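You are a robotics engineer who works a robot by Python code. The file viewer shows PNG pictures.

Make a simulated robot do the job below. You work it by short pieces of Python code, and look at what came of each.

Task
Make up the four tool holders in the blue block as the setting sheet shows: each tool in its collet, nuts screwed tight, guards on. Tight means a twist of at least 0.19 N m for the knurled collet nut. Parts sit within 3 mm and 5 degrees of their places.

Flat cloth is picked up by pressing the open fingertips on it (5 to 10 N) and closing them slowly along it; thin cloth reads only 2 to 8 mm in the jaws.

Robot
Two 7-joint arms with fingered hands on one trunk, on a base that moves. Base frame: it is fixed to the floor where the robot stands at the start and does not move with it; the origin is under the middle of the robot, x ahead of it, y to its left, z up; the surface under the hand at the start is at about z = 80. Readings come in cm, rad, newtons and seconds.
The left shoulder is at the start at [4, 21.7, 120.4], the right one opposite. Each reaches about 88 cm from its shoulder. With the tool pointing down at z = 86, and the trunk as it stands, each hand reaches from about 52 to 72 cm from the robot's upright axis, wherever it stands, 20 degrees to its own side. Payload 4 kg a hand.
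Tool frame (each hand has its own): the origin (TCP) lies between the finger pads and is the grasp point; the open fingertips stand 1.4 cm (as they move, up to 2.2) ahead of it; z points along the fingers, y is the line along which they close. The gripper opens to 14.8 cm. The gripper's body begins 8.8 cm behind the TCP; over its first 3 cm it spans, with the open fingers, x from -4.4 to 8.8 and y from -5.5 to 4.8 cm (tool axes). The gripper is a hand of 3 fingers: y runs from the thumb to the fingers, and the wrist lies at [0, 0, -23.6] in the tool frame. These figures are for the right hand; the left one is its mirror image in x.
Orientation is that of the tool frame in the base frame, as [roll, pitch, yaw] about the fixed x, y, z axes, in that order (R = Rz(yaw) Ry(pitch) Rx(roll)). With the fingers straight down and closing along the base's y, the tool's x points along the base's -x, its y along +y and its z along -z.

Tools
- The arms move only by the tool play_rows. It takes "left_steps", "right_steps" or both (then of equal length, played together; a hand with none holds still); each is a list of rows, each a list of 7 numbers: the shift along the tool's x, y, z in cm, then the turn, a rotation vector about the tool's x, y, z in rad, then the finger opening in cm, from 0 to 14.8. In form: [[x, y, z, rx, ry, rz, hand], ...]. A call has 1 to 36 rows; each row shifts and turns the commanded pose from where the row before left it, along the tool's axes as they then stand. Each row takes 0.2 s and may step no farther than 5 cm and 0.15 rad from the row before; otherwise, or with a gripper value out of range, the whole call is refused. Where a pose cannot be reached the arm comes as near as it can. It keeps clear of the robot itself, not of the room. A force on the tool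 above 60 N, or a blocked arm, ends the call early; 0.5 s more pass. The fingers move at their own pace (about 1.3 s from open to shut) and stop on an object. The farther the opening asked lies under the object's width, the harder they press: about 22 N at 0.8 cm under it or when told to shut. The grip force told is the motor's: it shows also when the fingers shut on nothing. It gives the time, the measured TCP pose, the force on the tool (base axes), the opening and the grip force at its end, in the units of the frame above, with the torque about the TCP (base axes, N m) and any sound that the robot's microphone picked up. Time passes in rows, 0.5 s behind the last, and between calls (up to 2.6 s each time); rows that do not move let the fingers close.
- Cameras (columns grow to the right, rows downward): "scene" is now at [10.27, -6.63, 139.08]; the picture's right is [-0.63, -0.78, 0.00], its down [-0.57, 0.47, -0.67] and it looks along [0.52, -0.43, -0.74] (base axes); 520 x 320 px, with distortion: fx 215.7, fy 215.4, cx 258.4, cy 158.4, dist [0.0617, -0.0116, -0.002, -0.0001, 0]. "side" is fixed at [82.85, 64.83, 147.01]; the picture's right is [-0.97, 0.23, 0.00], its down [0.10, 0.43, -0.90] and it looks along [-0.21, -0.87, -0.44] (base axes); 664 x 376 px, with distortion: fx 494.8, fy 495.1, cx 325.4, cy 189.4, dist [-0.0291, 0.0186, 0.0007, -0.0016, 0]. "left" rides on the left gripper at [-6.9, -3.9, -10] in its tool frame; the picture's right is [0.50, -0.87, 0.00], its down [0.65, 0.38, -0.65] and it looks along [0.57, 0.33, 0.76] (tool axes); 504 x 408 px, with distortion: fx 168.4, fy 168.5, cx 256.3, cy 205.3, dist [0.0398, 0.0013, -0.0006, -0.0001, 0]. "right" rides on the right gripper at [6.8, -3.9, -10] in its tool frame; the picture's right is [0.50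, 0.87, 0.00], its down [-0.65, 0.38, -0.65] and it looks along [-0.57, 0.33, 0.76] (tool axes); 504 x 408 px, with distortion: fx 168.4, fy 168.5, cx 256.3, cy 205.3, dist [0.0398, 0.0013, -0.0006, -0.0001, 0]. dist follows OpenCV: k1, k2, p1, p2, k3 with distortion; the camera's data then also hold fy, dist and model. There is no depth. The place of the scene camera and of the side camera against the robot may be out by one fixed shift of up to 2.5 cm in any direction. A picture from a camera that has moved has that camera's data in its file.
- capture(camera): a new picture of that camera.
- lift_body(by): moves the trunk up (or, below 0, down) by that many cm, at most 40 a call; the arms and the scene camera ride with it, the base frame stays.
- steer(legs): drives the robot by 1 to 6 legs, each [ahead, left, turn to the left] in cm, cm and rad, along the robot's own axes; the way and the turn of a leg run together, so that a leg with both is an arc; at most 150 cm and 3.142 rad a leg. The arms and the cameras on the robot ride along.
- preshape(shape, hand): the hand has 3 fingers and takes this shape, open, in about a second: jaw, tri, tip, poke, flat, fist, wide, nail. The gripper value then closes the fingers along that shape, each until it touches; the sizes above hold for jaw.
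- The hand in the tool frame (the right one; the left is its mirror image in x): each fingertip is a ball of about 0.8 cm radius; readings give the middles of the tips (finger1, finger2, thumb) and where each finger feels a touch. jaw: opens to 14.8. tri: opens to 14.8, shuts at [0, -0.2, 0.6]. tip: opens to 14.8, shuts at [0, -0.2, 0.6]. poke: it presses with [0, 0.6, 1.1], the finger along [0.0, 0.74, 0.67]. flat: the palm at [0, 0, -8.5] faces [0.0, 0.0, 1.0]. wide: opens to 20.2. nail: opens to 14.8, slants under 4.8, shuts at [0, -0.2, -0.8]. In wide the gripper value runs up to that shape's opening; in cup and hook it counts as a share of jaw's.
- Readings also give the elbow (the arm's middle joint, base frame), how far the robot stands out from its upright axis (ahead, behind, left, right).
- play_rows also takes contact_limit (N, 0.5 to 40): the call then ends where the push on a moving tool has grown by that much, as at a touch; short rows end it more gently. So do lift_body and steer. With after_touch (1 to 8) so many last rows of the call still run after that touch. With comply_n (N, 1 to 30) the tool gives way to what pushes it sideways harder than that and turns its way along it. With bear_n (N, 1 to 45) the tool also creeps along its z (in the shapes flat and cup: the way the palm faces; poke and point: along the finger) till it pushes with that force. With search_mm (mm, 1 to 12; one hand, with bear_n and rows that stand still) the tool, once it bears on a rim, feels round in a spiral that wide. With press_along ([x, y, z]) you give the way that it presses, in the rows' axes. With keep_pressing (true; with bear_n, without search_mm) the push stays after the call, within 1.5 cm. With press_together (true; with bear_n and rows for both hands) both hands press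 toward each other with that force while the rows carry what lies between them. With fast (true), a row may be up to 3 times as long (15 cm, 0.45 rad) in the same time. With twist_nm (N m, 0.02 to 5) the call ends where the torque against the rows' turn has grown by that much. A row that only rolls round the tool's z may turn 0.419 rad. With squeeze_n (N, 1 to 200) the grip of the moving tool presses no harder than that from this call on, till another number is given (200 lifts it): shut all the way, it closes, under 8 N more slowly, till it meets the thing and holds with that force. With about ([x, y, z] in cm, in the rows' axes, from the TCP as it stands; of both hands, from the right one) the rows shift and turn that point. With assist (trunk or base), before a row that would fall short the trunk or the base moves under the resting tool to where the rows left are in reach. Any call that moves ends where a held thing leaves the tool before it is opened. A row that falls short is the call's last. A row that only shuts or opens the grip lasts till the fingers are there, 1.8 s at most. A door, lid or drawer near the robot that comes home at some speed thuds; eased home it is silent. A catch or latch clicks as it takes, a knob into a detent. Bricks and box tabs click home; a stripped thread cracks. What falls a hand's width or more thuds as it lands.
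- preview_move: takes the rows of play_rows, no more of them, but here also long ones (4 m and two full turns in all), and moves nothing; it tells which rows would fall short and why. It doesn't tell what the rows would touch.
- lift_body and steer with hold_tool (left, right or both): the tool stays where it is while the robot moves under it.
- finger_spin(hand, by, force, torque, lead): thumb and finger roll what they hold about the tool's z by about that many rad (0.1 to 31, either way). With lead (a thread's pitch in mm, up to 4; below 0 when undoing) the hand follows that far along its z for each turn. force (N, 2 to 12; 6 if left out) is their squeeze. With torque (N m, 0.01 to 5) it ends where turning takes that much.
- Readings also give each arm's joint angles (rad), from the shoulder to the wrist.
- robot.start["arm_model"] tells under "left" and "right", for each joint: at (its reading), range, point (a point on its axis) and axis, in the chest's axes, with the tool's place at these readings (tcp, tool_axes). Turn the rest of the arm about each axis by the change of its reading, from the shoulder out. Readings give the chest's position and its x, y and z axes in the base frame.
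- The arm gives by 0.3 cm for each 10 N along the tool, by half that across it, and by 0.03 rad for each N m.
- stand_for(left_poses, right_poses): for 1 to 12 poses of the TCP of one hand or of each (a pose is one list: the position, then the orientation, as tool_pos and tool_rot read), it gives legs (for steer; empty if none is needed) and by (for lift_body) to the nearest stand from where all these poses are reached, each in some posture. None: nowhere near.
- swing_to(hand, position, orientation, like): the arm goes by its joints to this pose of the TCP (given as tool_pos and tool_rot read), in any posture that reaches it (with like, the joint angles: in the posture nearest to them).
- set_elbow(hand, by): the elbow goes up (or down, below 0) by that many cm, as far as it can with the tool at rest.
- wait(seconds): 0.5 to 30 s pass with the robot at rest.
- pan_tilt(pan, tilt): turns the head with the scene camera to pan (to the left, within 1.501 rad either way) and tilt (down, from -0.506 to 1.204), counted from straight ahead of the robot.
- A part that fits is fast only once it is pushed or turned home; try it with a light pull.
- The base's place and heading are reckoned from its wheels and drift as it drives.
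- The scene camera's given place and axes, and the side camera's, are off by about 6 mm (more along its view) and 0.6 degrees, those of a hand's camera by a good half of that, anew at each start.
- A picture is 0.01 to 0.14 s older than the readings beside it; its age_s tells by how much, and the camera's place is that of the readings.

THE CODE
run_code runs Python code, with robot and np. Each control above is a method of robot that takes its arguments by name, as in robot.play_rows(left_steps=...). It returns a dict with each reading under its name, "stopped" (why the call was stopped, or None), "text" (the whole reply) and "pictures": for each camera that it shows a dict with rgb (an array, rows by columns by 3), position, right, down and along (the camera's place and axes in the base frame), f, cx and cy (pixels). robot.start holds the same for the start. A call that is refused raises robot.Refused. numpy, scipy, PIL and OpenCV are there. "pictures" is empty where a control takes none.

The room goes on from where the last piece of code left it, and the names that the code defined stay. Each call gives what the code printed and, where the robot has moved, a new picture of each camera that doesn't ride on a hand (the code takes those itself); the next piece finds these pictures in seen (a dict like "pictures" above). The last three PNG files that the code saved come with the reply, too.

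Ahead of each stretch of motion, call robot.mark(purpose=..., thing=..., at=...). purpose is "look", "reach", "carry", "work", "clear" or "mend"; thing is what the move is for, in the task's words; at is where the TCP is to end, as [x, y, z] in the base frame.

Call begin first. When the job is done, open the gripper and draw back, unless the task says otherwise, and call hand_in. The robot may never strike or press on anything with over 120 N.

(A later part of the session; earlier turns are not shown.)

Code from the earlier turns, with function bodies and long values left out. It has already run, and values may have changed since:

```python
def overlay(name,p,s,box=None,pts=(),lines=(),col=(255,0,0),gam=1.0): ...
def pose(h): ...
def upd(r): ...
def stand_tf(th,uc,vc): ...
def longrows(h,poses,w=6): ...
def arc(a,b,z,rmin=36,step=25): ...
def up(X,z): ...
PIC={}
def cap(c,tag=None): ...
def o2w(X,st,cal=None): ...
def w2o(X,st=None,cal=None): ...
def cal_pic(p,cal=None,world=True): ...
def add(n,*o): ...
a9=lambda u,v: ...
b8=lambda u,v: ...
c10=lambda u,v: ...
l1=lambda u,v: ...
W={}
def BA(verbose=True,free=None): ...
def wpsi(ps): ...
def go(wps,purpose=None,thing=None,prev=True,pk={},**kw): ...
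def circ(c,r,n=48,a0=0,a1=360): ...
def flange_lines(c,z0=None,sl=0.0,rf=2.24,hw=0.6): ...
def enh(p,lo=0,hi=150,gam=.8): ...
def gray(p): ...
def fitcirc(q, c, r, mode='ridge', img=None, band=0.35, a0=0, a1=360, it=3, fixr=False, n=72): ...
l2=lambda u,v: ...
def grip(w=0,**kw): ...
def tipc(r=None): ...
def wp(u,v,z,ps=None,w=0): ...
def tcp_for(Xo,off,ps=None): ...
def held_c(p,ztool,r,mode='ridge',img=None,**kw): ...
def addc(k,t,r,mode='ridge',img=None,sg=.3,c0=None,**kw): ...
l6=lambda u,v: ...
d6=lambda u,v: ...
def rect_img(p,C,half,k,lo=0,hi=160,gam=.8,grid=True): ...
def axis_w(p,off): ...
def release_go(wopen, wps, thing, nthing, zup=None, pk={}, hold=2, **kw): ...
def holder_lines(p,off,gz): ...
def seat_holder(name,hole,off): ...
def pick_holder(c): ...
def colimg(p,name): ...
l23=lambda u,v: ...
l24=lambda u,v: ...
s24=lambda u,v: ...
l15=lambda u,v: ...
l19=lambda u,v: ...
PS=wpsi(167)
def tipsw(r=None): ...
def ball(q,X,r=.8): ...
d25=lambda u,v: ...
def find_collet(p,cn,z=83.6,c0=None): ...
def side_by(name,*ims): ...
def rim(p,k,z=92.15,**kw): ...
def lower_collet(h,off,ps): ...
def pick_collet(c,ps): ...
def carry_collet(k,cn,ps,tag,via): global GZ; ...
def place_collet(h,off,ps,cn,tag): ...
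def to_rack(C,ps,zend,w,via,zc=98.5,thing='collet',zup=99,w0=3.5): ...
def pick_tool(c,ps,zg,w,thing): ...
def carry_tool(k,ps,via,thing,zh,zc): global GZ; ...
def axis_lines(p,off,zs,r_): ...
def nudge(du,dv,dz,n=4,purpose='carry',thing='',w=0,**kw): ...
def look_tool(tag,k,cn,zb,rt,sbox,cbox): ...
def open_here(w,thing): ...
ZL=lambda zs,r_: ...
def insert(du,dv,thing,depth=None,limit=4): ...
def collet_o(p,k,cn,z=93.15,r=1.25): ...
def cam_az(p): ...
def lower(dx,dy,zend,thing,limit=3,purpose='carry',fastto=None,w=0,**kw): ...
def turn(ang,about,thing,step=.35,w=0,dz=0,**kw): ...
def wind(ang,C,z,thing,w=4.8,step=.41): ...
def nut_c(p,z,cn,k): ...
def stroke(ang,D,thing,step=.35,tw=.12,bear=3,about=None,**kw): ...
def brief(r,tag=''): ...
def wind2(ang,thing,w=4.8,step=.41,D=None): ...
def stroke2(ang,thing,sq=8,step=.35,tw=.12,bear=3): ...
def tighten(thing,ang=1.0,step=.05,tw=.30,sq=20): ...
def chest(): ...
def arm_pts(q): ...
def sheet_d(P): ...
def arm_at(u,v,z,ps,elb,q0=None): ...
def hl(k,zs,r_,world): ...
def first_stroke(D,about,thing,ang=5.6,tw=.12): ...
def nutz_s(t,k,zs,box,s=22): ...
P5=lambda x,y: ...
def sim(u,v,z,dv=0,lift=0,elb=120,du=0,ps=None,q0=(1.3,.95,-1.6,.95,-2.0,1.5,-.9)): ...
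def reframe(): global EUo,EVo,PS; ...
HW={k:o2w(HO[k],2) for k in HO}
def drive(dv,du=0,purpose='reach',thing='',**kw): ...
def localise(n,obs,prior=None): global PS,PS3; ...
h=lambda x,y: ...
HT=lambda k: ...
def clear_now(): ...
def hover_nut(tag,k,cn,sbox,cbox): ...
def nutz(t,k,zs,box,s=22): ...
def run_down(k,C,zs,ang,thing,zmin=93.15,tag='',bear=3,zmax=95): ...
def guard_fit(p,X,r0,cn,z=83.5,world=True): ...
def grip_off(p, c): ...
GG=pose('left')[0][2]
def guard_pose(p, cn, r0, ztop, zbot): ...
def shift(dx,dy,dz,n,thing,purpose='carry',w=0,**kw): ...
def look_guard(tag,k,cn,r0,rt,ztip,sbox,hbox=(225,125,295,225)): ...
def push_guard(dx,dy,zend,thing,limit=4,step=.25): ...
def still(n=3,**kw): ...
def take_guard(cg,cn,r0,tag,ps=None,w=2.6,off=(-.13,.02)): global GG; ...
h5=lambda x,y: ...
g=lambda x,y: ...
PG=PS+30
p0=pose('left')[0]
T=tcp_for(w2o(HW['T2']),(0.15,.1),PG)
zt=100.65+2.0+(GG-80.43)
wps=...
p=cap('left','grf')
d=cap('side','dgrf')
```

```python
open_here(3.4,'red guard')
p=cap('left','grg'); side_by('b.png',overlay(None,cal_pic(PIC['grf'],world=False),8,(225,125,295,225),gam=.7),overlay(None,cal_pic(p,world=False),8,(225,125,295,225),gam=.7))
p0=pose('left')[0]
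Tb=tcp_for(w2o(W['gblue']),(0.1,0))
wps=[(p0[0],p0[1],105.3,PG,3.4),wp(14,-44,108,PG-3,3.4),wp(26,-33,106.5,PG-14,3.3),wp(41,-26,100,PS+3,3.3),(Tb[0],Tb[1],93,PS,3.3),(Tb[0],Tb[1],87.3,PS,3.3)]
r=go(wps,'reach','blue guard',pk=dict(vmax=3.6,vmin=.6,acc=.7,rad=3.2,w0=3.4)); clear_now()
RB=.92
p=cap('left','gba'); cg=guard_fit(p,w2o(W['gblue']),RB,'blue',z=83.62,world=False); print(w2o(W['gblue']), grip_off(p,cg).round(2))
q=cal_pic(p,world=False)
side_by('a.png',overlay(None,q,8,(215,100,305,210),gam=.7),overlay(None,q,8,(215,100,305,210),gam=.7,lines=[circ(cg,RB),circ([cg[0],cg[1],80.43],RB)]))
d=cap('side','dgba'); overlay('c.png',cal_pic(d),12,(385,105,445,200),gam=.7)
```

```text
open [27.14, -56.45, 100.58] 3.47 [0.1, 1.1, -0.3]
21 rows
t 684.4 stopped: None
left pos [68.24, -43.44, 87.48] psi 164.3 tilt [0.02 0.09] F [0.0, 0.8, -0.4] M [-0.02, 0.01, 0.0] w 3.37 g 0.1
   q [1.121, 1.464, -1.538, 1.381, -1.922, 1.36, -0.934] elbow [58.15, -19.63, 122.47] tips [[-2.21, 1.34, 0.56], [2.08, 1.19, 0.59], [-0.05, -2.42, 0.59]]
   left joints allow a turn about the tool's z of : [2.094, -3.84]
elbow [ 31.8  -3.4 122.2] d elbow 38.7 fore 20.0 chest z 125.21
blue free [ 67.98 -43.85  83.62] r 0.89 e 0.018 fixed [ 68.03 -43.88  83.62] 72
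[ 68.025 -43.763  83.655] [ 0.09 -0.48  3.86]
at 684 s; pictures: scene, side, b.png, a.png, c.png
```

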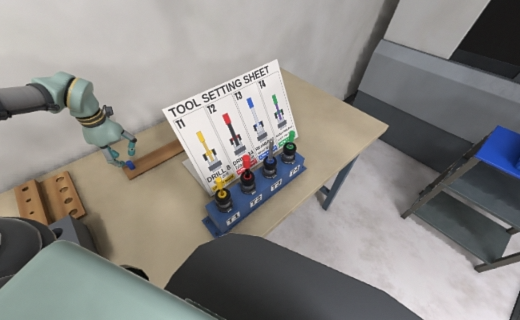

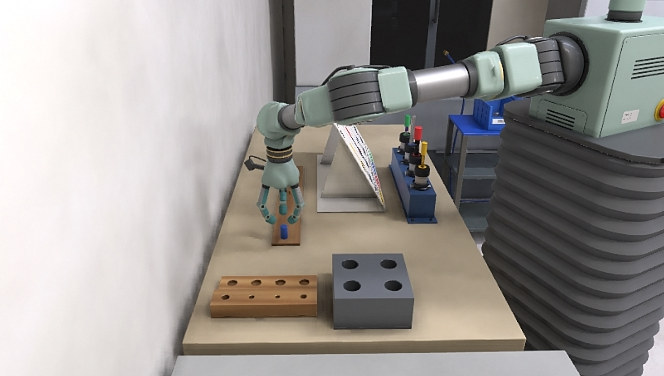

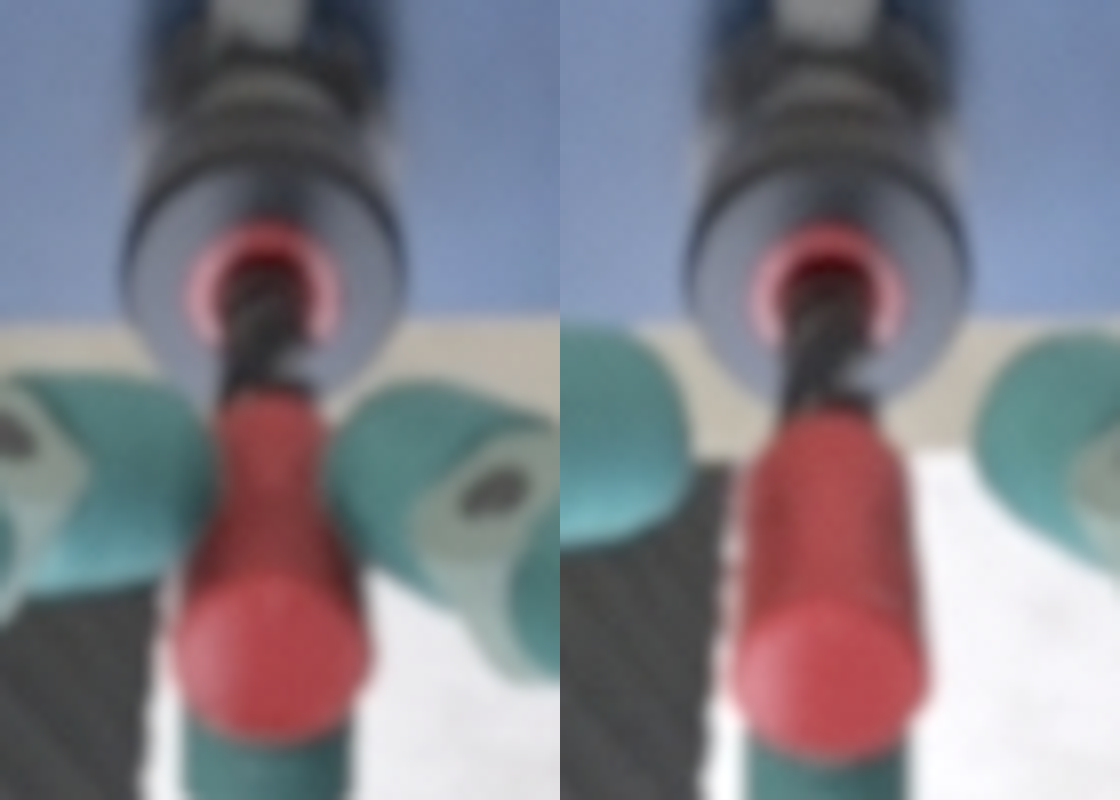

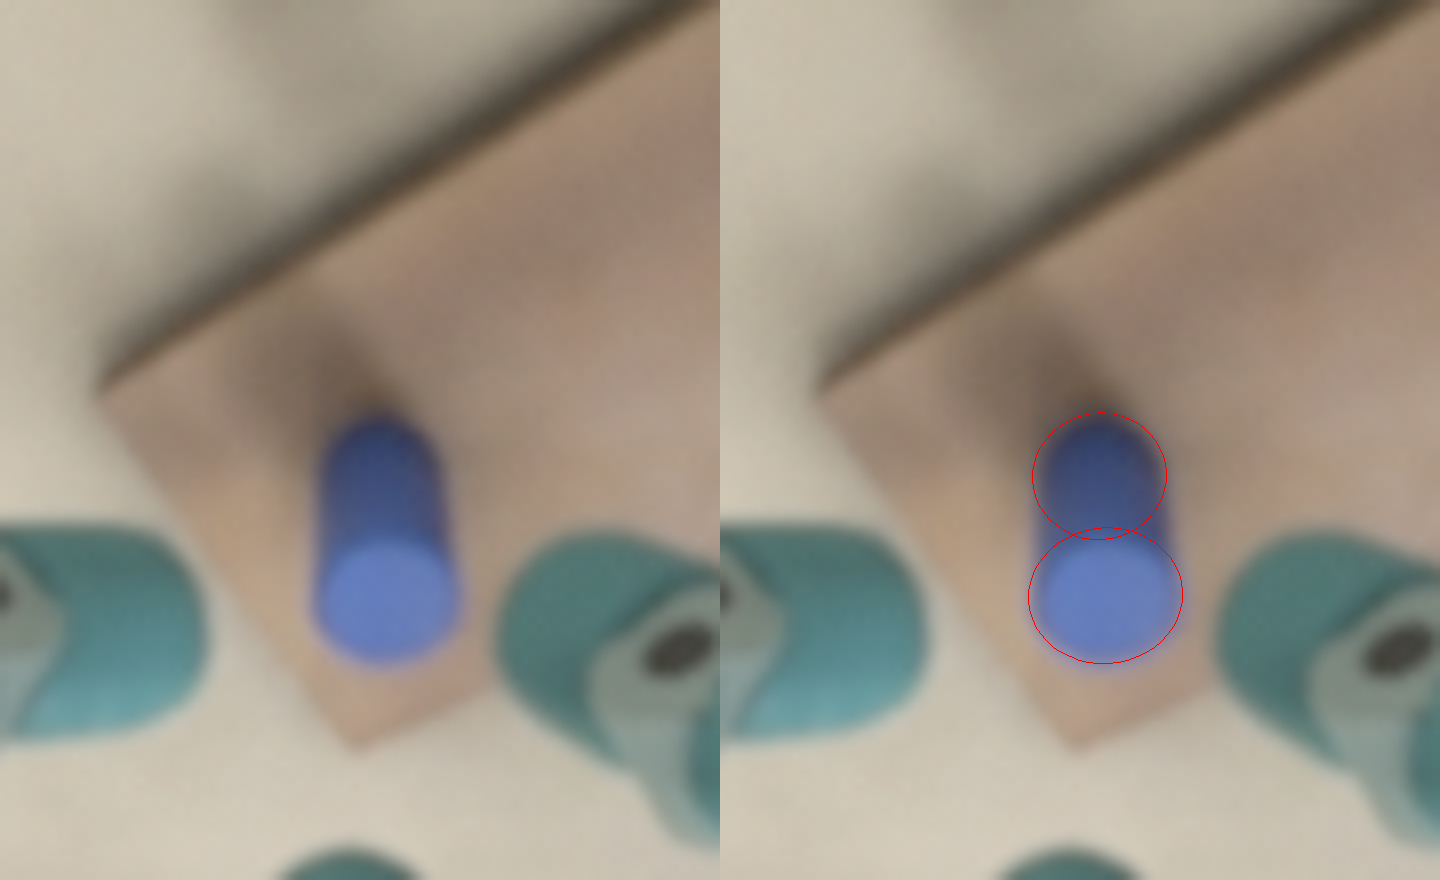

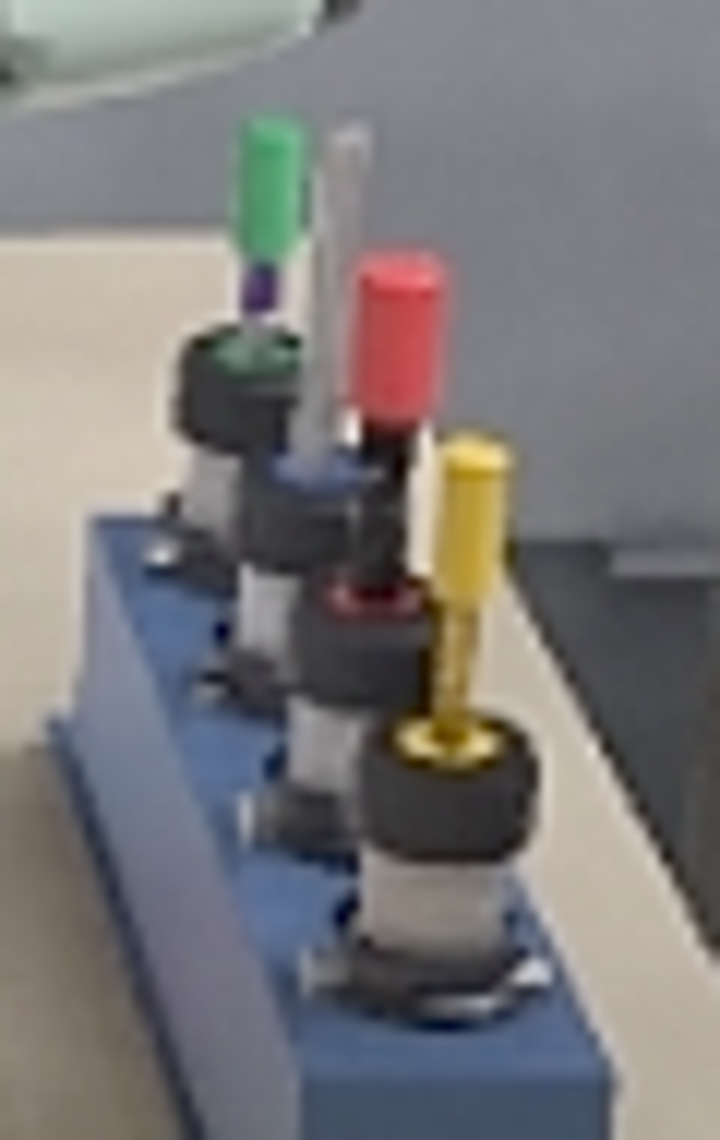

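```python
RB=.9
r=take_guard(cg,'blue',RB,'gb',w=2.9,off=(0.1,0.08))
```

```text
7 rows
t 686.2 stopped: None
left pos [68.21, -44.28, 83.11] psi 163.9 tilt [-0.03 -0.09] F [0.0, 0.2, -0.2] M [0.02, -0.03, 0.02] w 2.98 g 0.0
   q [1.089, 1.386, -1.628, 1.285, -1.834, 1.216, -0.92] elbow [57.88, -21.77, 120.89] tips [[-2.1, 1.15, 0.62], [2.01, 1.11, 0.6], [-0.11, -2.32, 0.69]]
   left joints allow a turn about the tool's z of : [2.094, -3.84]
elbow [ 32.3  -5.7 120.8] d elbow 36.0 fore 19.0 chest z 125.48
blue free [ 67.71 -43.59  83.62] r 0.90 e 0.016 fixed [ 67.71 -43.59  83.62] 72
in tool [ 0.67  0.52 -0.51]
shift t 687.0 [ 67.89 -43.63  83.06] psi 164 F [0.6, 0.1, 0.5] M [0.02, 0.01, -0.03] w 2.67 g 0.0 q7 -0.897 elb 121.28 | None {}
moved [-0.32  0.65 -0.05]
blue free [ 67.76 -43.63  83.62] r 0.90 e 0.018 fixed [ 67.75 -43.63  83.62] 72
in tool [ 0.13 -0.04 -0.56]
t 688.0 stopped: None
left pos [67.91, -43.62, 83.07] psi 163.7 tilt [ 0.05 -0.05] F [-0.6, 0.0, 0.3] M [-0.02, -0.01, 0.0] w 1.5 g 7.2
   q [1.082, 1.401, -1.63, 1.316, -1.84, 1.203, -0.899] elbow [58.25, -21.45, 121.28] tips [[-1.29, 0.81, 0.6], [1.27, 0.69, 0.6], [-0.04, -1.58, 0.61]]
   left_mean force : [0.09, -0.17, 0.55]
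   left_touch : [[-0.81, 0.51, 0.57], [0.71, 0.53, 0.65], [0.03, -0.9, 0.65]]
   right_mean force : [0.22, 0.09, -0.08]
   left joints allow a turn about the tool's z of : [2.094, -3.84]
(array([-0.048, -0.062]), np.float64(1.5176791647431391), np.float64(0.6033333333333334))
  z -0.5500000000000114 [ 67.63 -43.4   83.62] tool [ 0.33  0.14 -0.55] 0.018 72
  z 2.6399999999999864 [ 67.79 -43.52  80.43] tool [0.15 0.07 2.64] 0.019 72
at 688 s; pictures: scene, side, a.png
```

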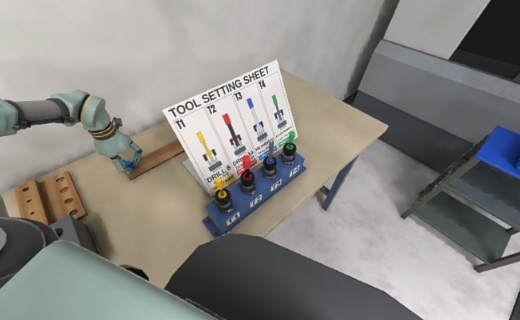

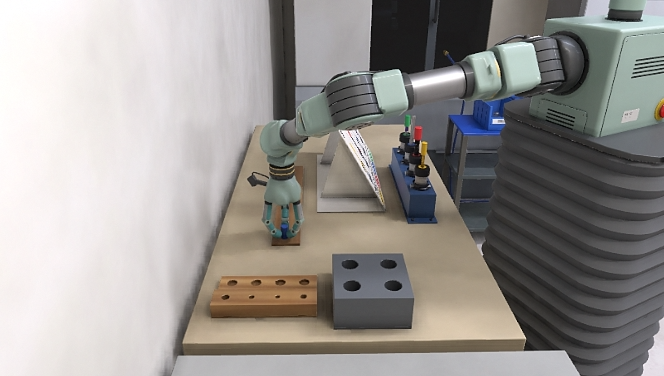

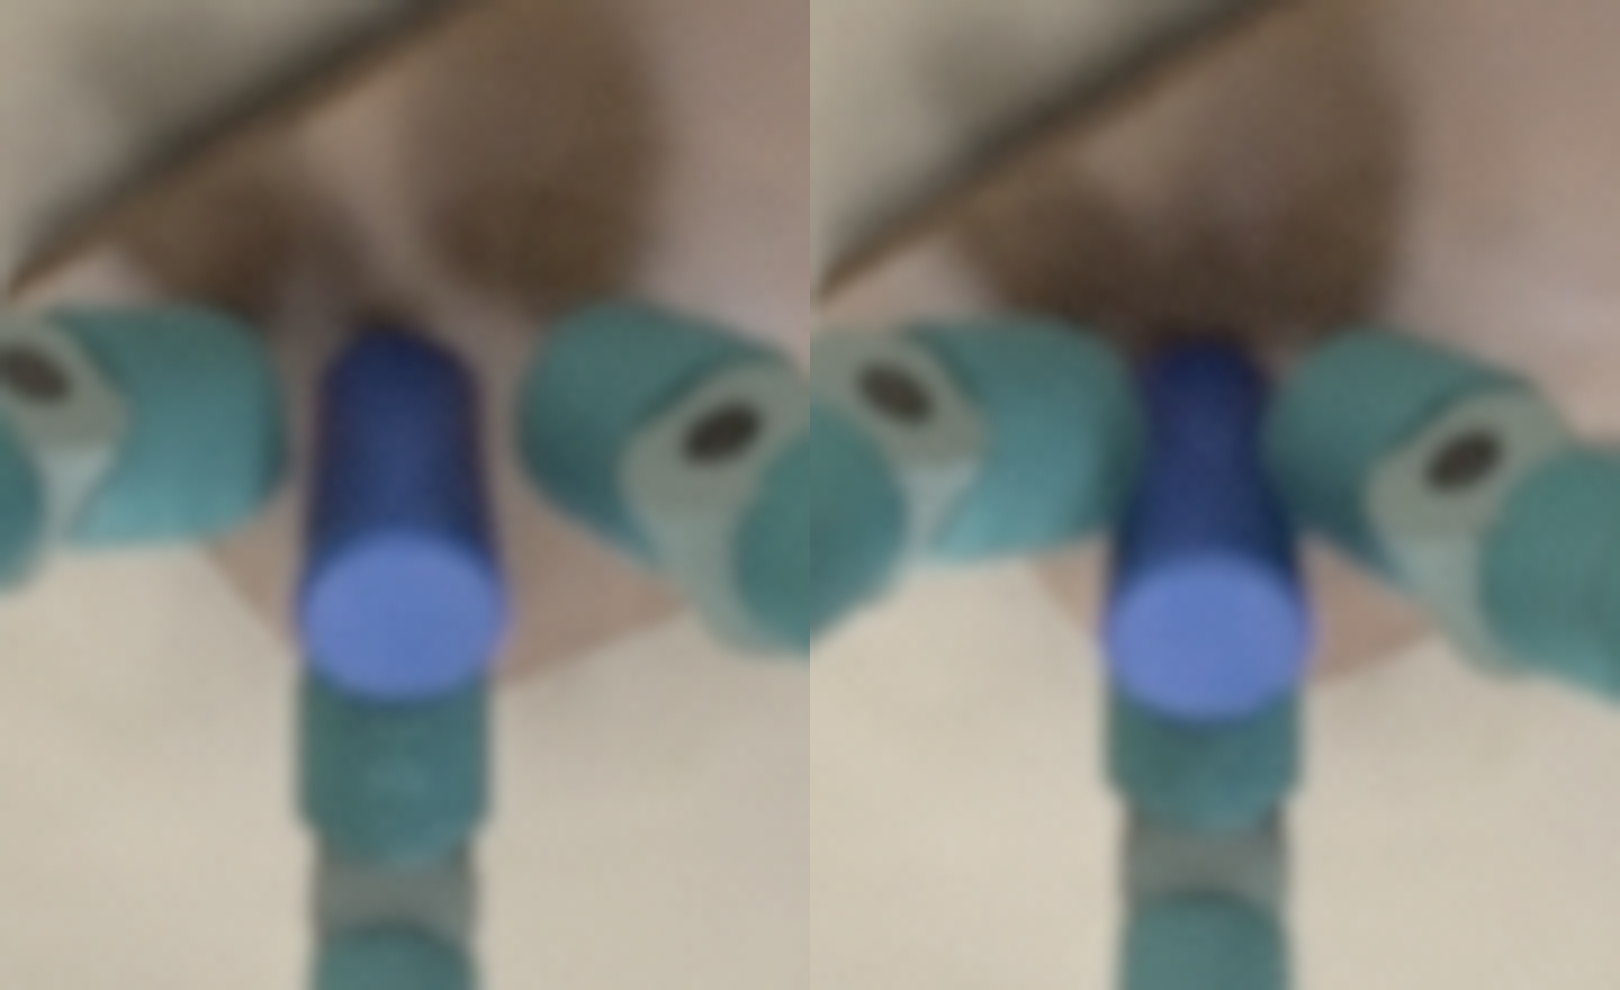

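```python
p0=pose('left')[0]
T=tcp_for(w2o(HW['T3']),(0.15,.15),PG); zt=101.8+2.0+(GG-80.43); print(T,zt)
wps=[(p0[0],p0[1],89,PS,0),wp(42,-26,101,PS+2,0),wp(28,-35,109,PS+13,0),wp(14,-52,110.3,PG-2,0),(T[0],T[1],109.3,PG,0),(T[0],T[1],zt,PG,0)]
r=go(wps,'carry','blue guard',pk=dict(vmax=3.4,vmin=.5,acc=.6,rad=3.0,w0=0),squeeze_n=10); clear_now()
bot,cc=look_guard('gbd','T3','blue',.9,.6,101.8,(398,95,430,140))
```

```text
[ 24.689 -64.557  93.15 ] 106.43999999999998
25 rows
t 694.3 stopped: None
left pos [24.49, -64.81, 106.16] psi -166.0 tilt [-0.08 -0.17] F [-0.9, 0.4, 0.3] M [0.01, -0.06, 0.0] w 1.49 g 10.0
   q [1.482, 0.618, -1.292, 1.834, -2.409, 2.269, 0.445] elbow [45.73, -47.56, 123.34] tips [[-1.23, 0.88, 0.53], [1.3, 0.75, 0.62], [-0.01, -1.4, 0.51]]
   left_touch : [[-0.82, 0.49, 0.48], [0.73, 0.52, 0.58], [-0.05, -0.92, 0.56]]
   left joints allow a turn about the tool's z of : [3.665, -2.793]
elbow [ 27.3 -33.7 123.5] d elbow 19.7 fore 19.7 chest z 125.38
  z -0.5500000000000114 [ 24.02 -64.39 106.71] tool [ 0.35  0.52 -0.55] 0.021 72
  z 2.6399999999999864 [ 24.23 -64.43 103.52] tool [0.16 0.44 2.64] 0.028 72
collet [ 24.35 -64.32  93.25] 1.13 0.022 mouth->collet [0.13 0.11]
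at 694 s; pictures: scene, side, a.png, b.png
```

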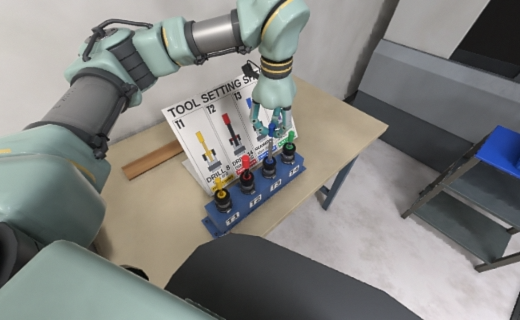

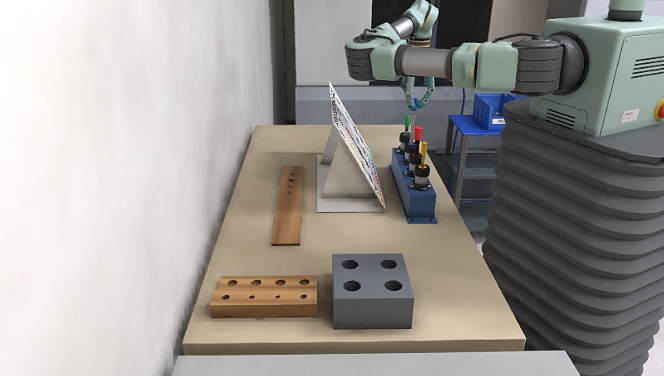

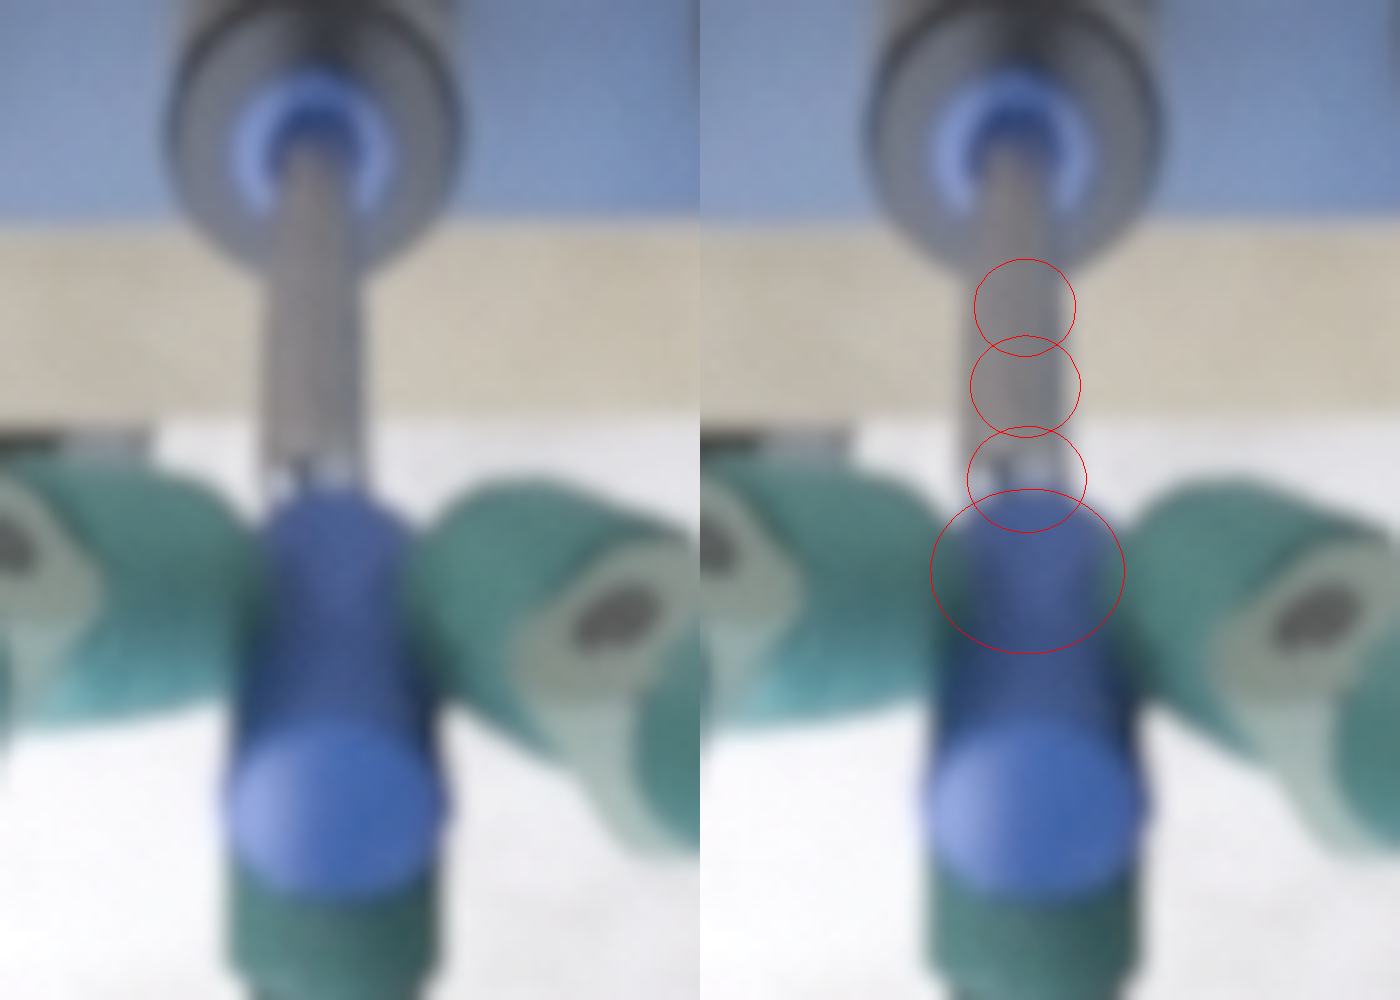

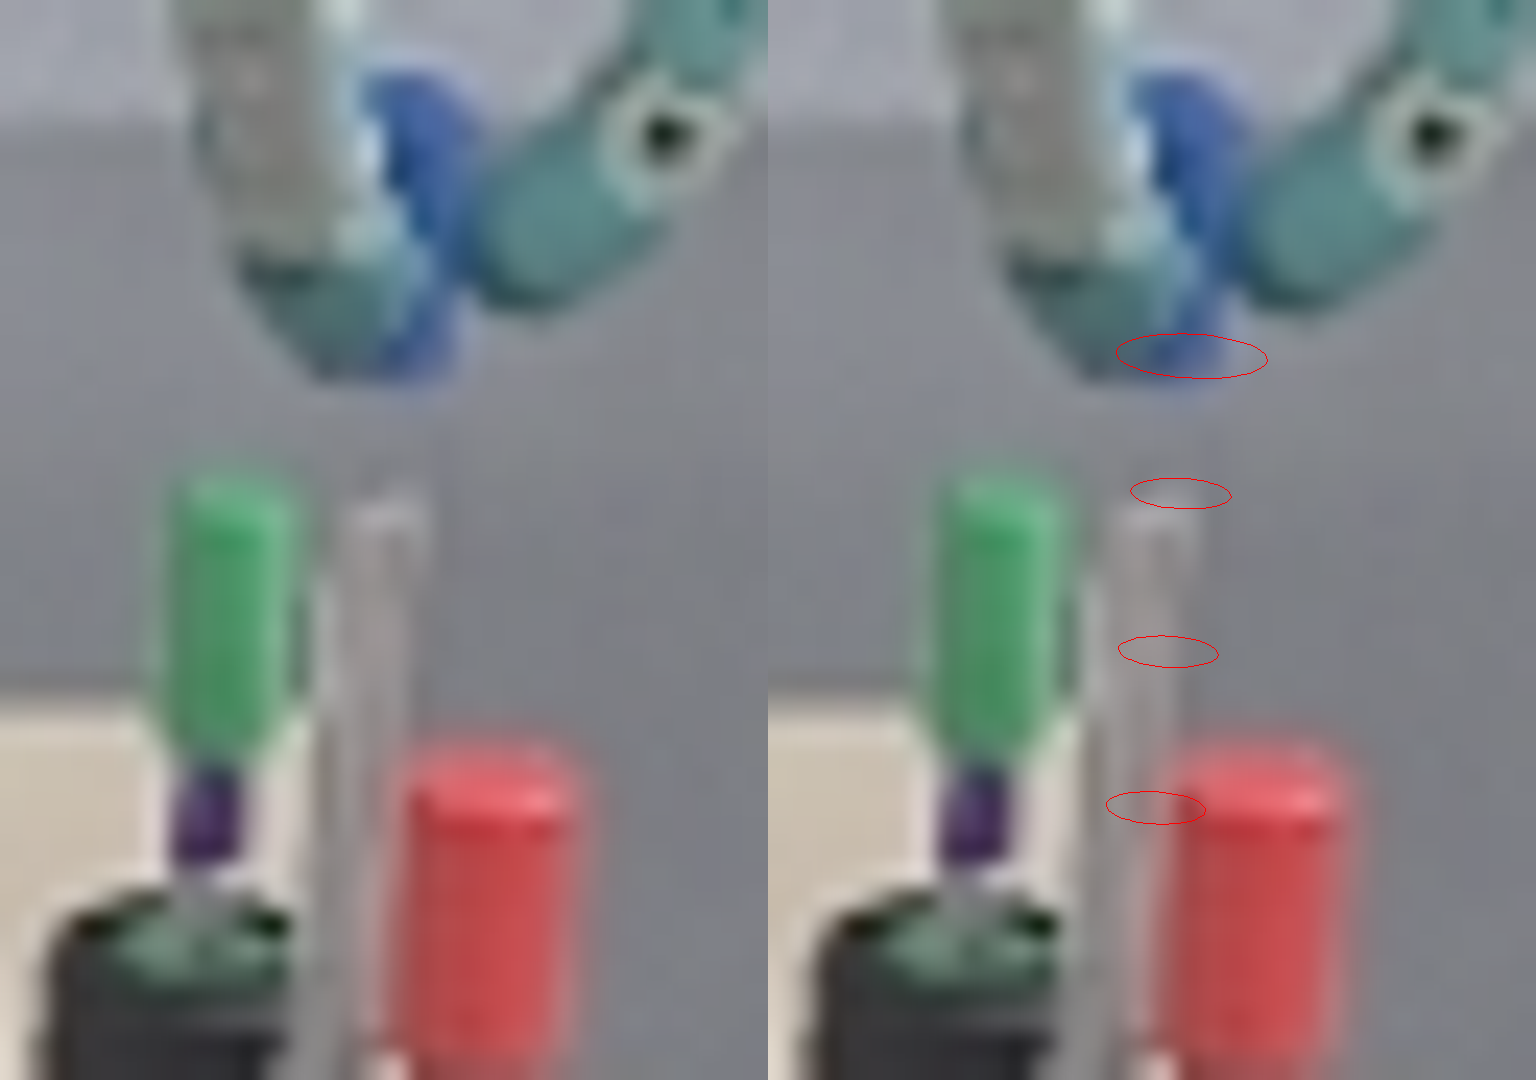

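```python
shift(0.03,0.16,-1.3,3,'blue guard')
bot,cc=look_guard('gbe','T3','blue',.9,.6,101.8,(398,95,430,140))
```

```text
shift t 695.3 [ 24.73 -64.64 104.91] psi -166 F [-0.8, 0.9, 0.4] M [0.0, 0.01, -0.02] w 1.49 g 9.7 q7 0.454 elb 122.85 | None {}
moved [ 0.24  0.17 -1.25]
  z -0.5500000000000114 [ 24.32 -64.41 105.46] tool [ 0.34  0.33 -0.55] 0.021 72
  z 2.6399999999999864 [ 24.5  -64.47 102.27] tool [0.17 0.23 2.64] 0.029 72
collet [ 24.51 -64.43  93.25] 1.12 0.02 mouth->collet [0.01 0.04]
at 695 s; pictures: scene, side, a.png, b.png
```

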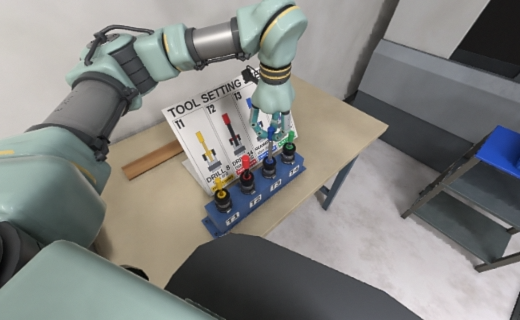

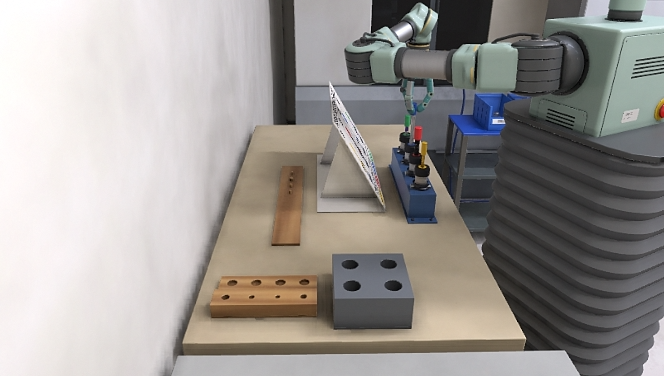

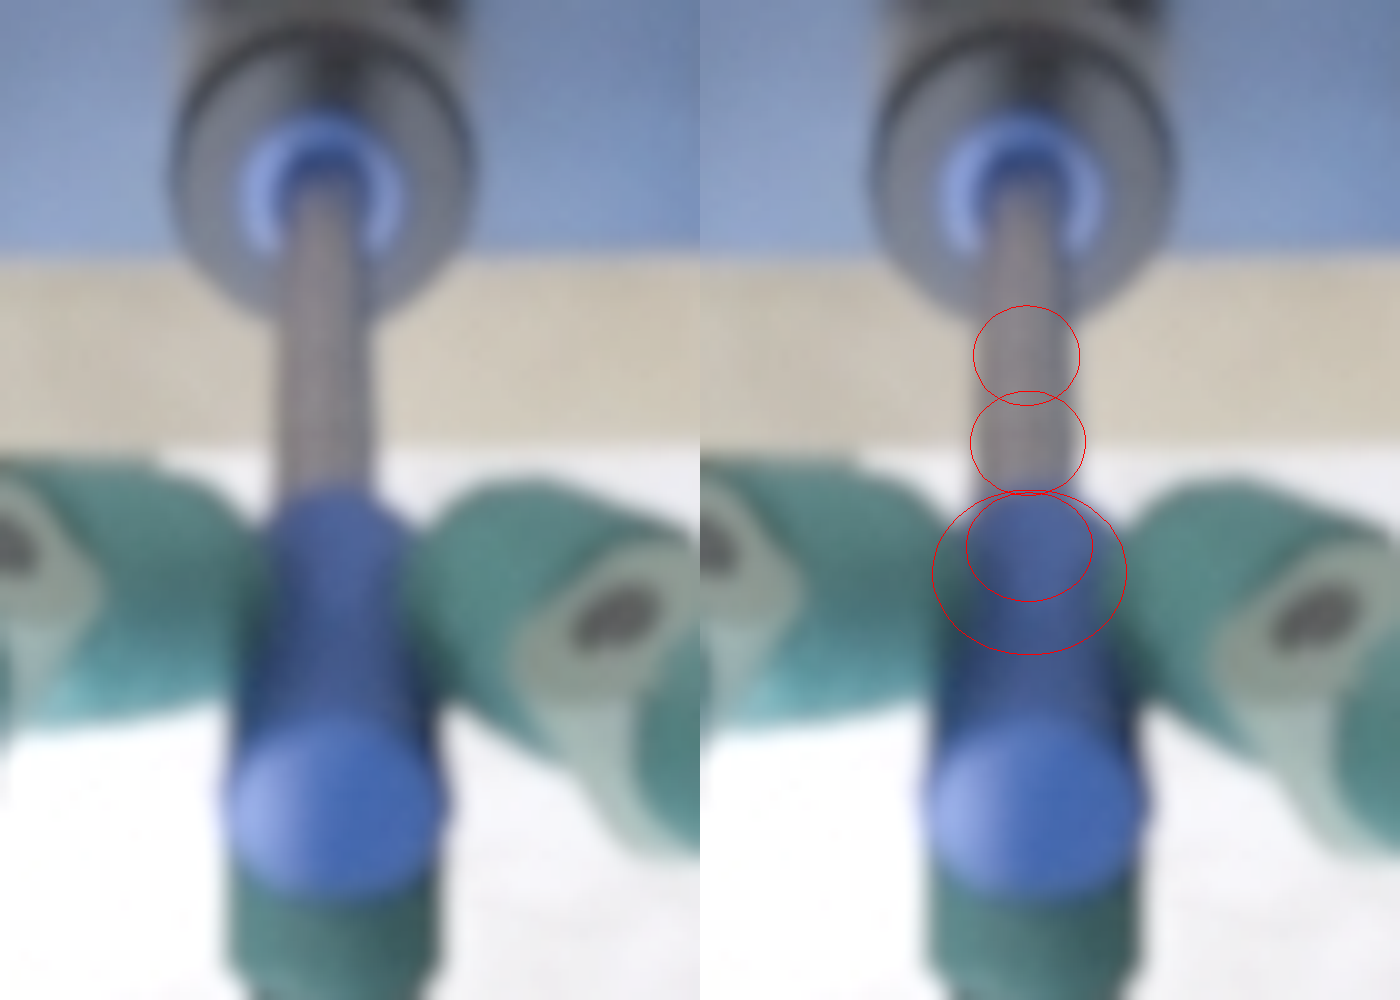

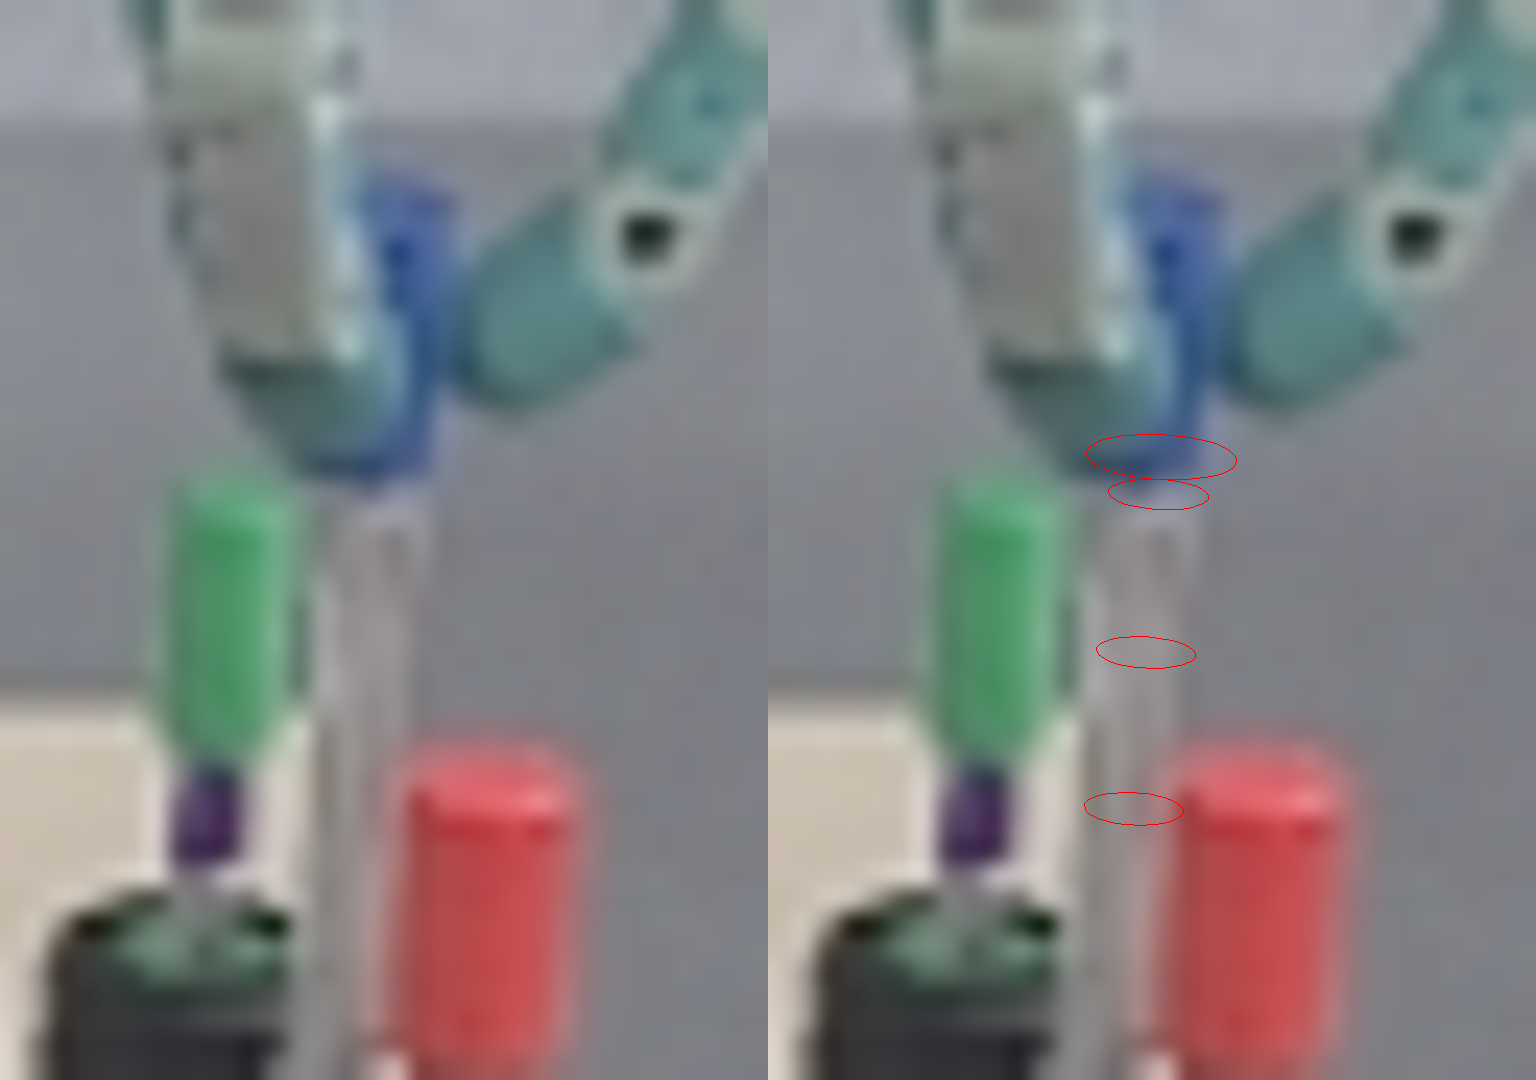

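```python
shift(-0.21,0.11,-0.15,1,'blue guard')
bot,cc=look_guard('gbf','T3','blue',.9,.6,101.8,(398,95,430,140))
```

```text
shift t 695.9 [ 24.45 -64.43 104.79] psi -166 F [0.1, -0.3, 1.0] M [-0.01, 0.0, -0.04] w 1.49 g 10.3 q7 0.464 elb 122.49 | None {}
moved [-0.28  0.21 -0.12]
  z -0.5500000000000114 [ 24.1  -64.04 105.34] tool [ 0.25  0.46 -0.55] 0.018 72
  z 2.6399999999999864 [ 24.23 -64.16 102.15] tool [0.15 0.32 2.64] 0.026 72
collet [ 24.43 -64.22  93.25] 1.12 0.022 mouth->collet [ 0.2  -0.05]
at 696 s; pictures: scene, side, a.png, b.png
```

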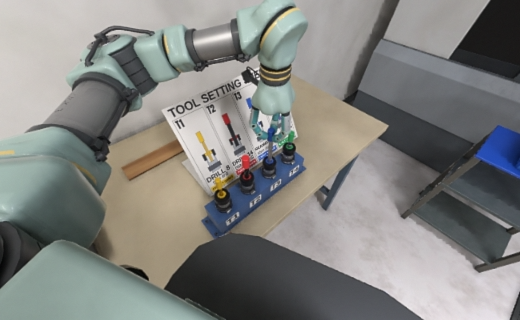

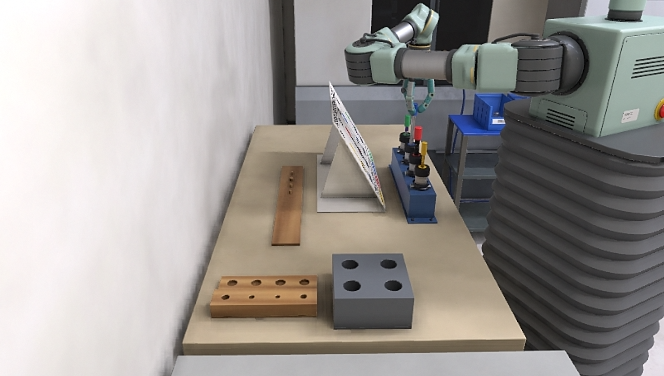

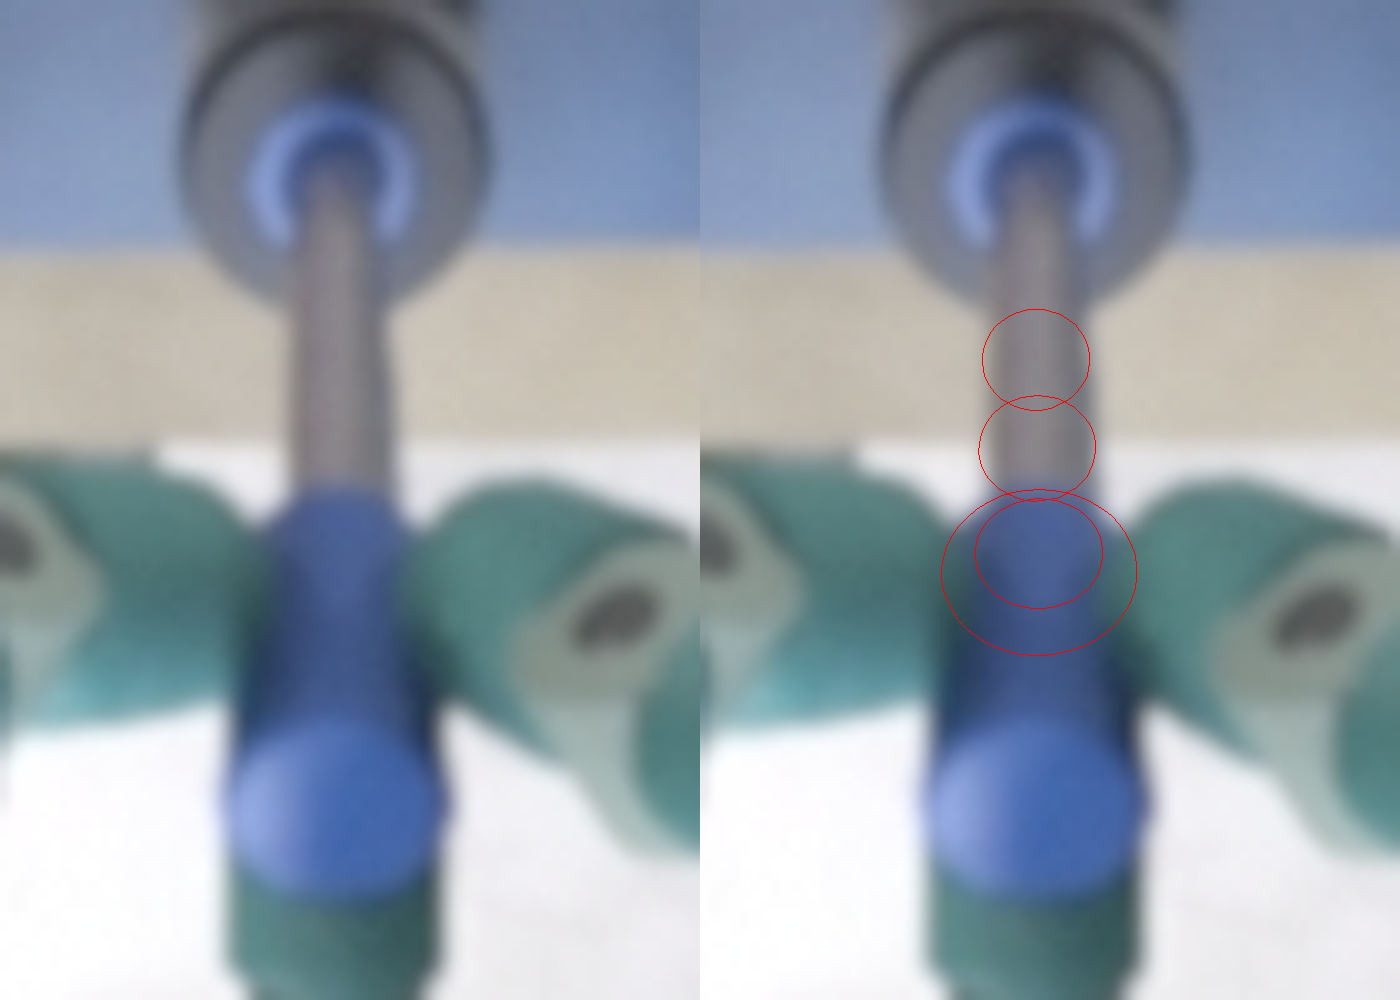

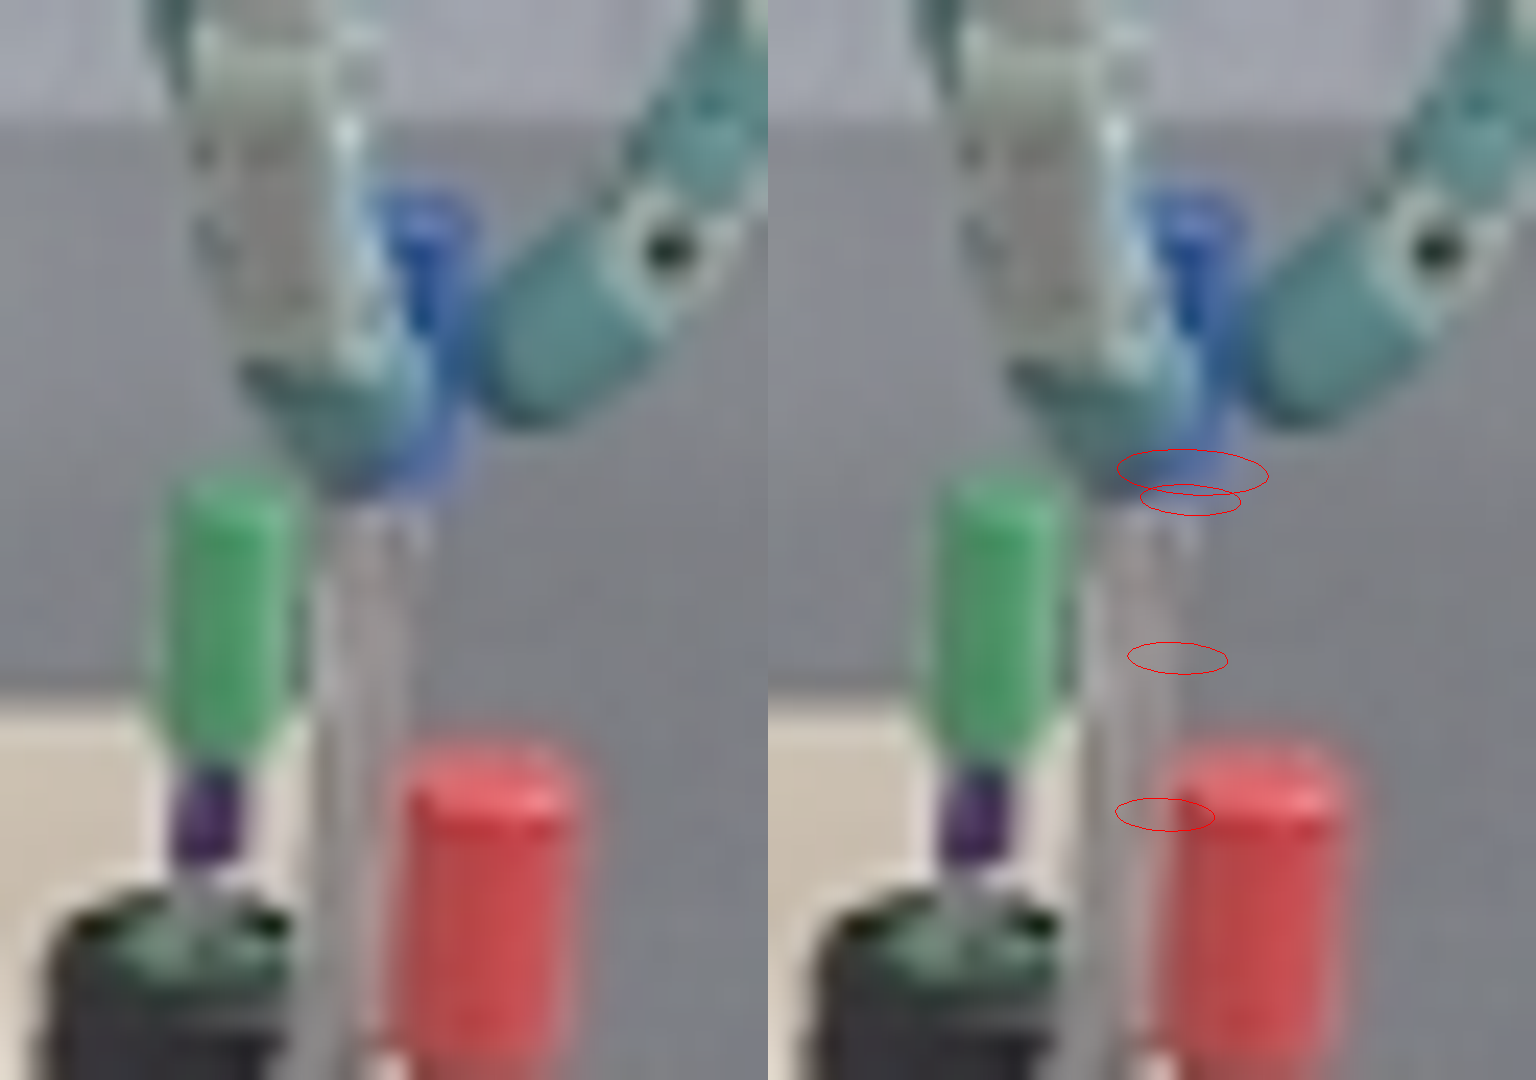

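```python
r=push_guard(0.02,-0.06,101.0,'blue guard',limit=5)
p=cap('left','gbg'); d=cap('side','dgbg')
side_by('a.png',overlay(None,cal_pic(p,world=False),10,(225,125,295,225),gam=.7),overlay(None,cal_pic(d),22,(398,105,430,150),gam=.7))
```

```text
16 rows
push t 699.9 [ 24.52 -64.57 101.51] psi -166 F [-0.1, 0.4, 1.5] M [0.02, 0.02, 0.02] w 1.49 g 10.0 q7 0.475 elb 120.17 | stopped in row 16 (left hand): the force on the tool changed by as much as was asked; the commanded pose now lies on the row's line, as far along as the tool got {}
mouth at 98.87 {'left_touch': [[-0.83, 0.48, 0.57], [0.71, 0.58, 0.6], [0.0, -0.86, 0.51]]}
at 700 s; pictures: scene, side, a.png
```

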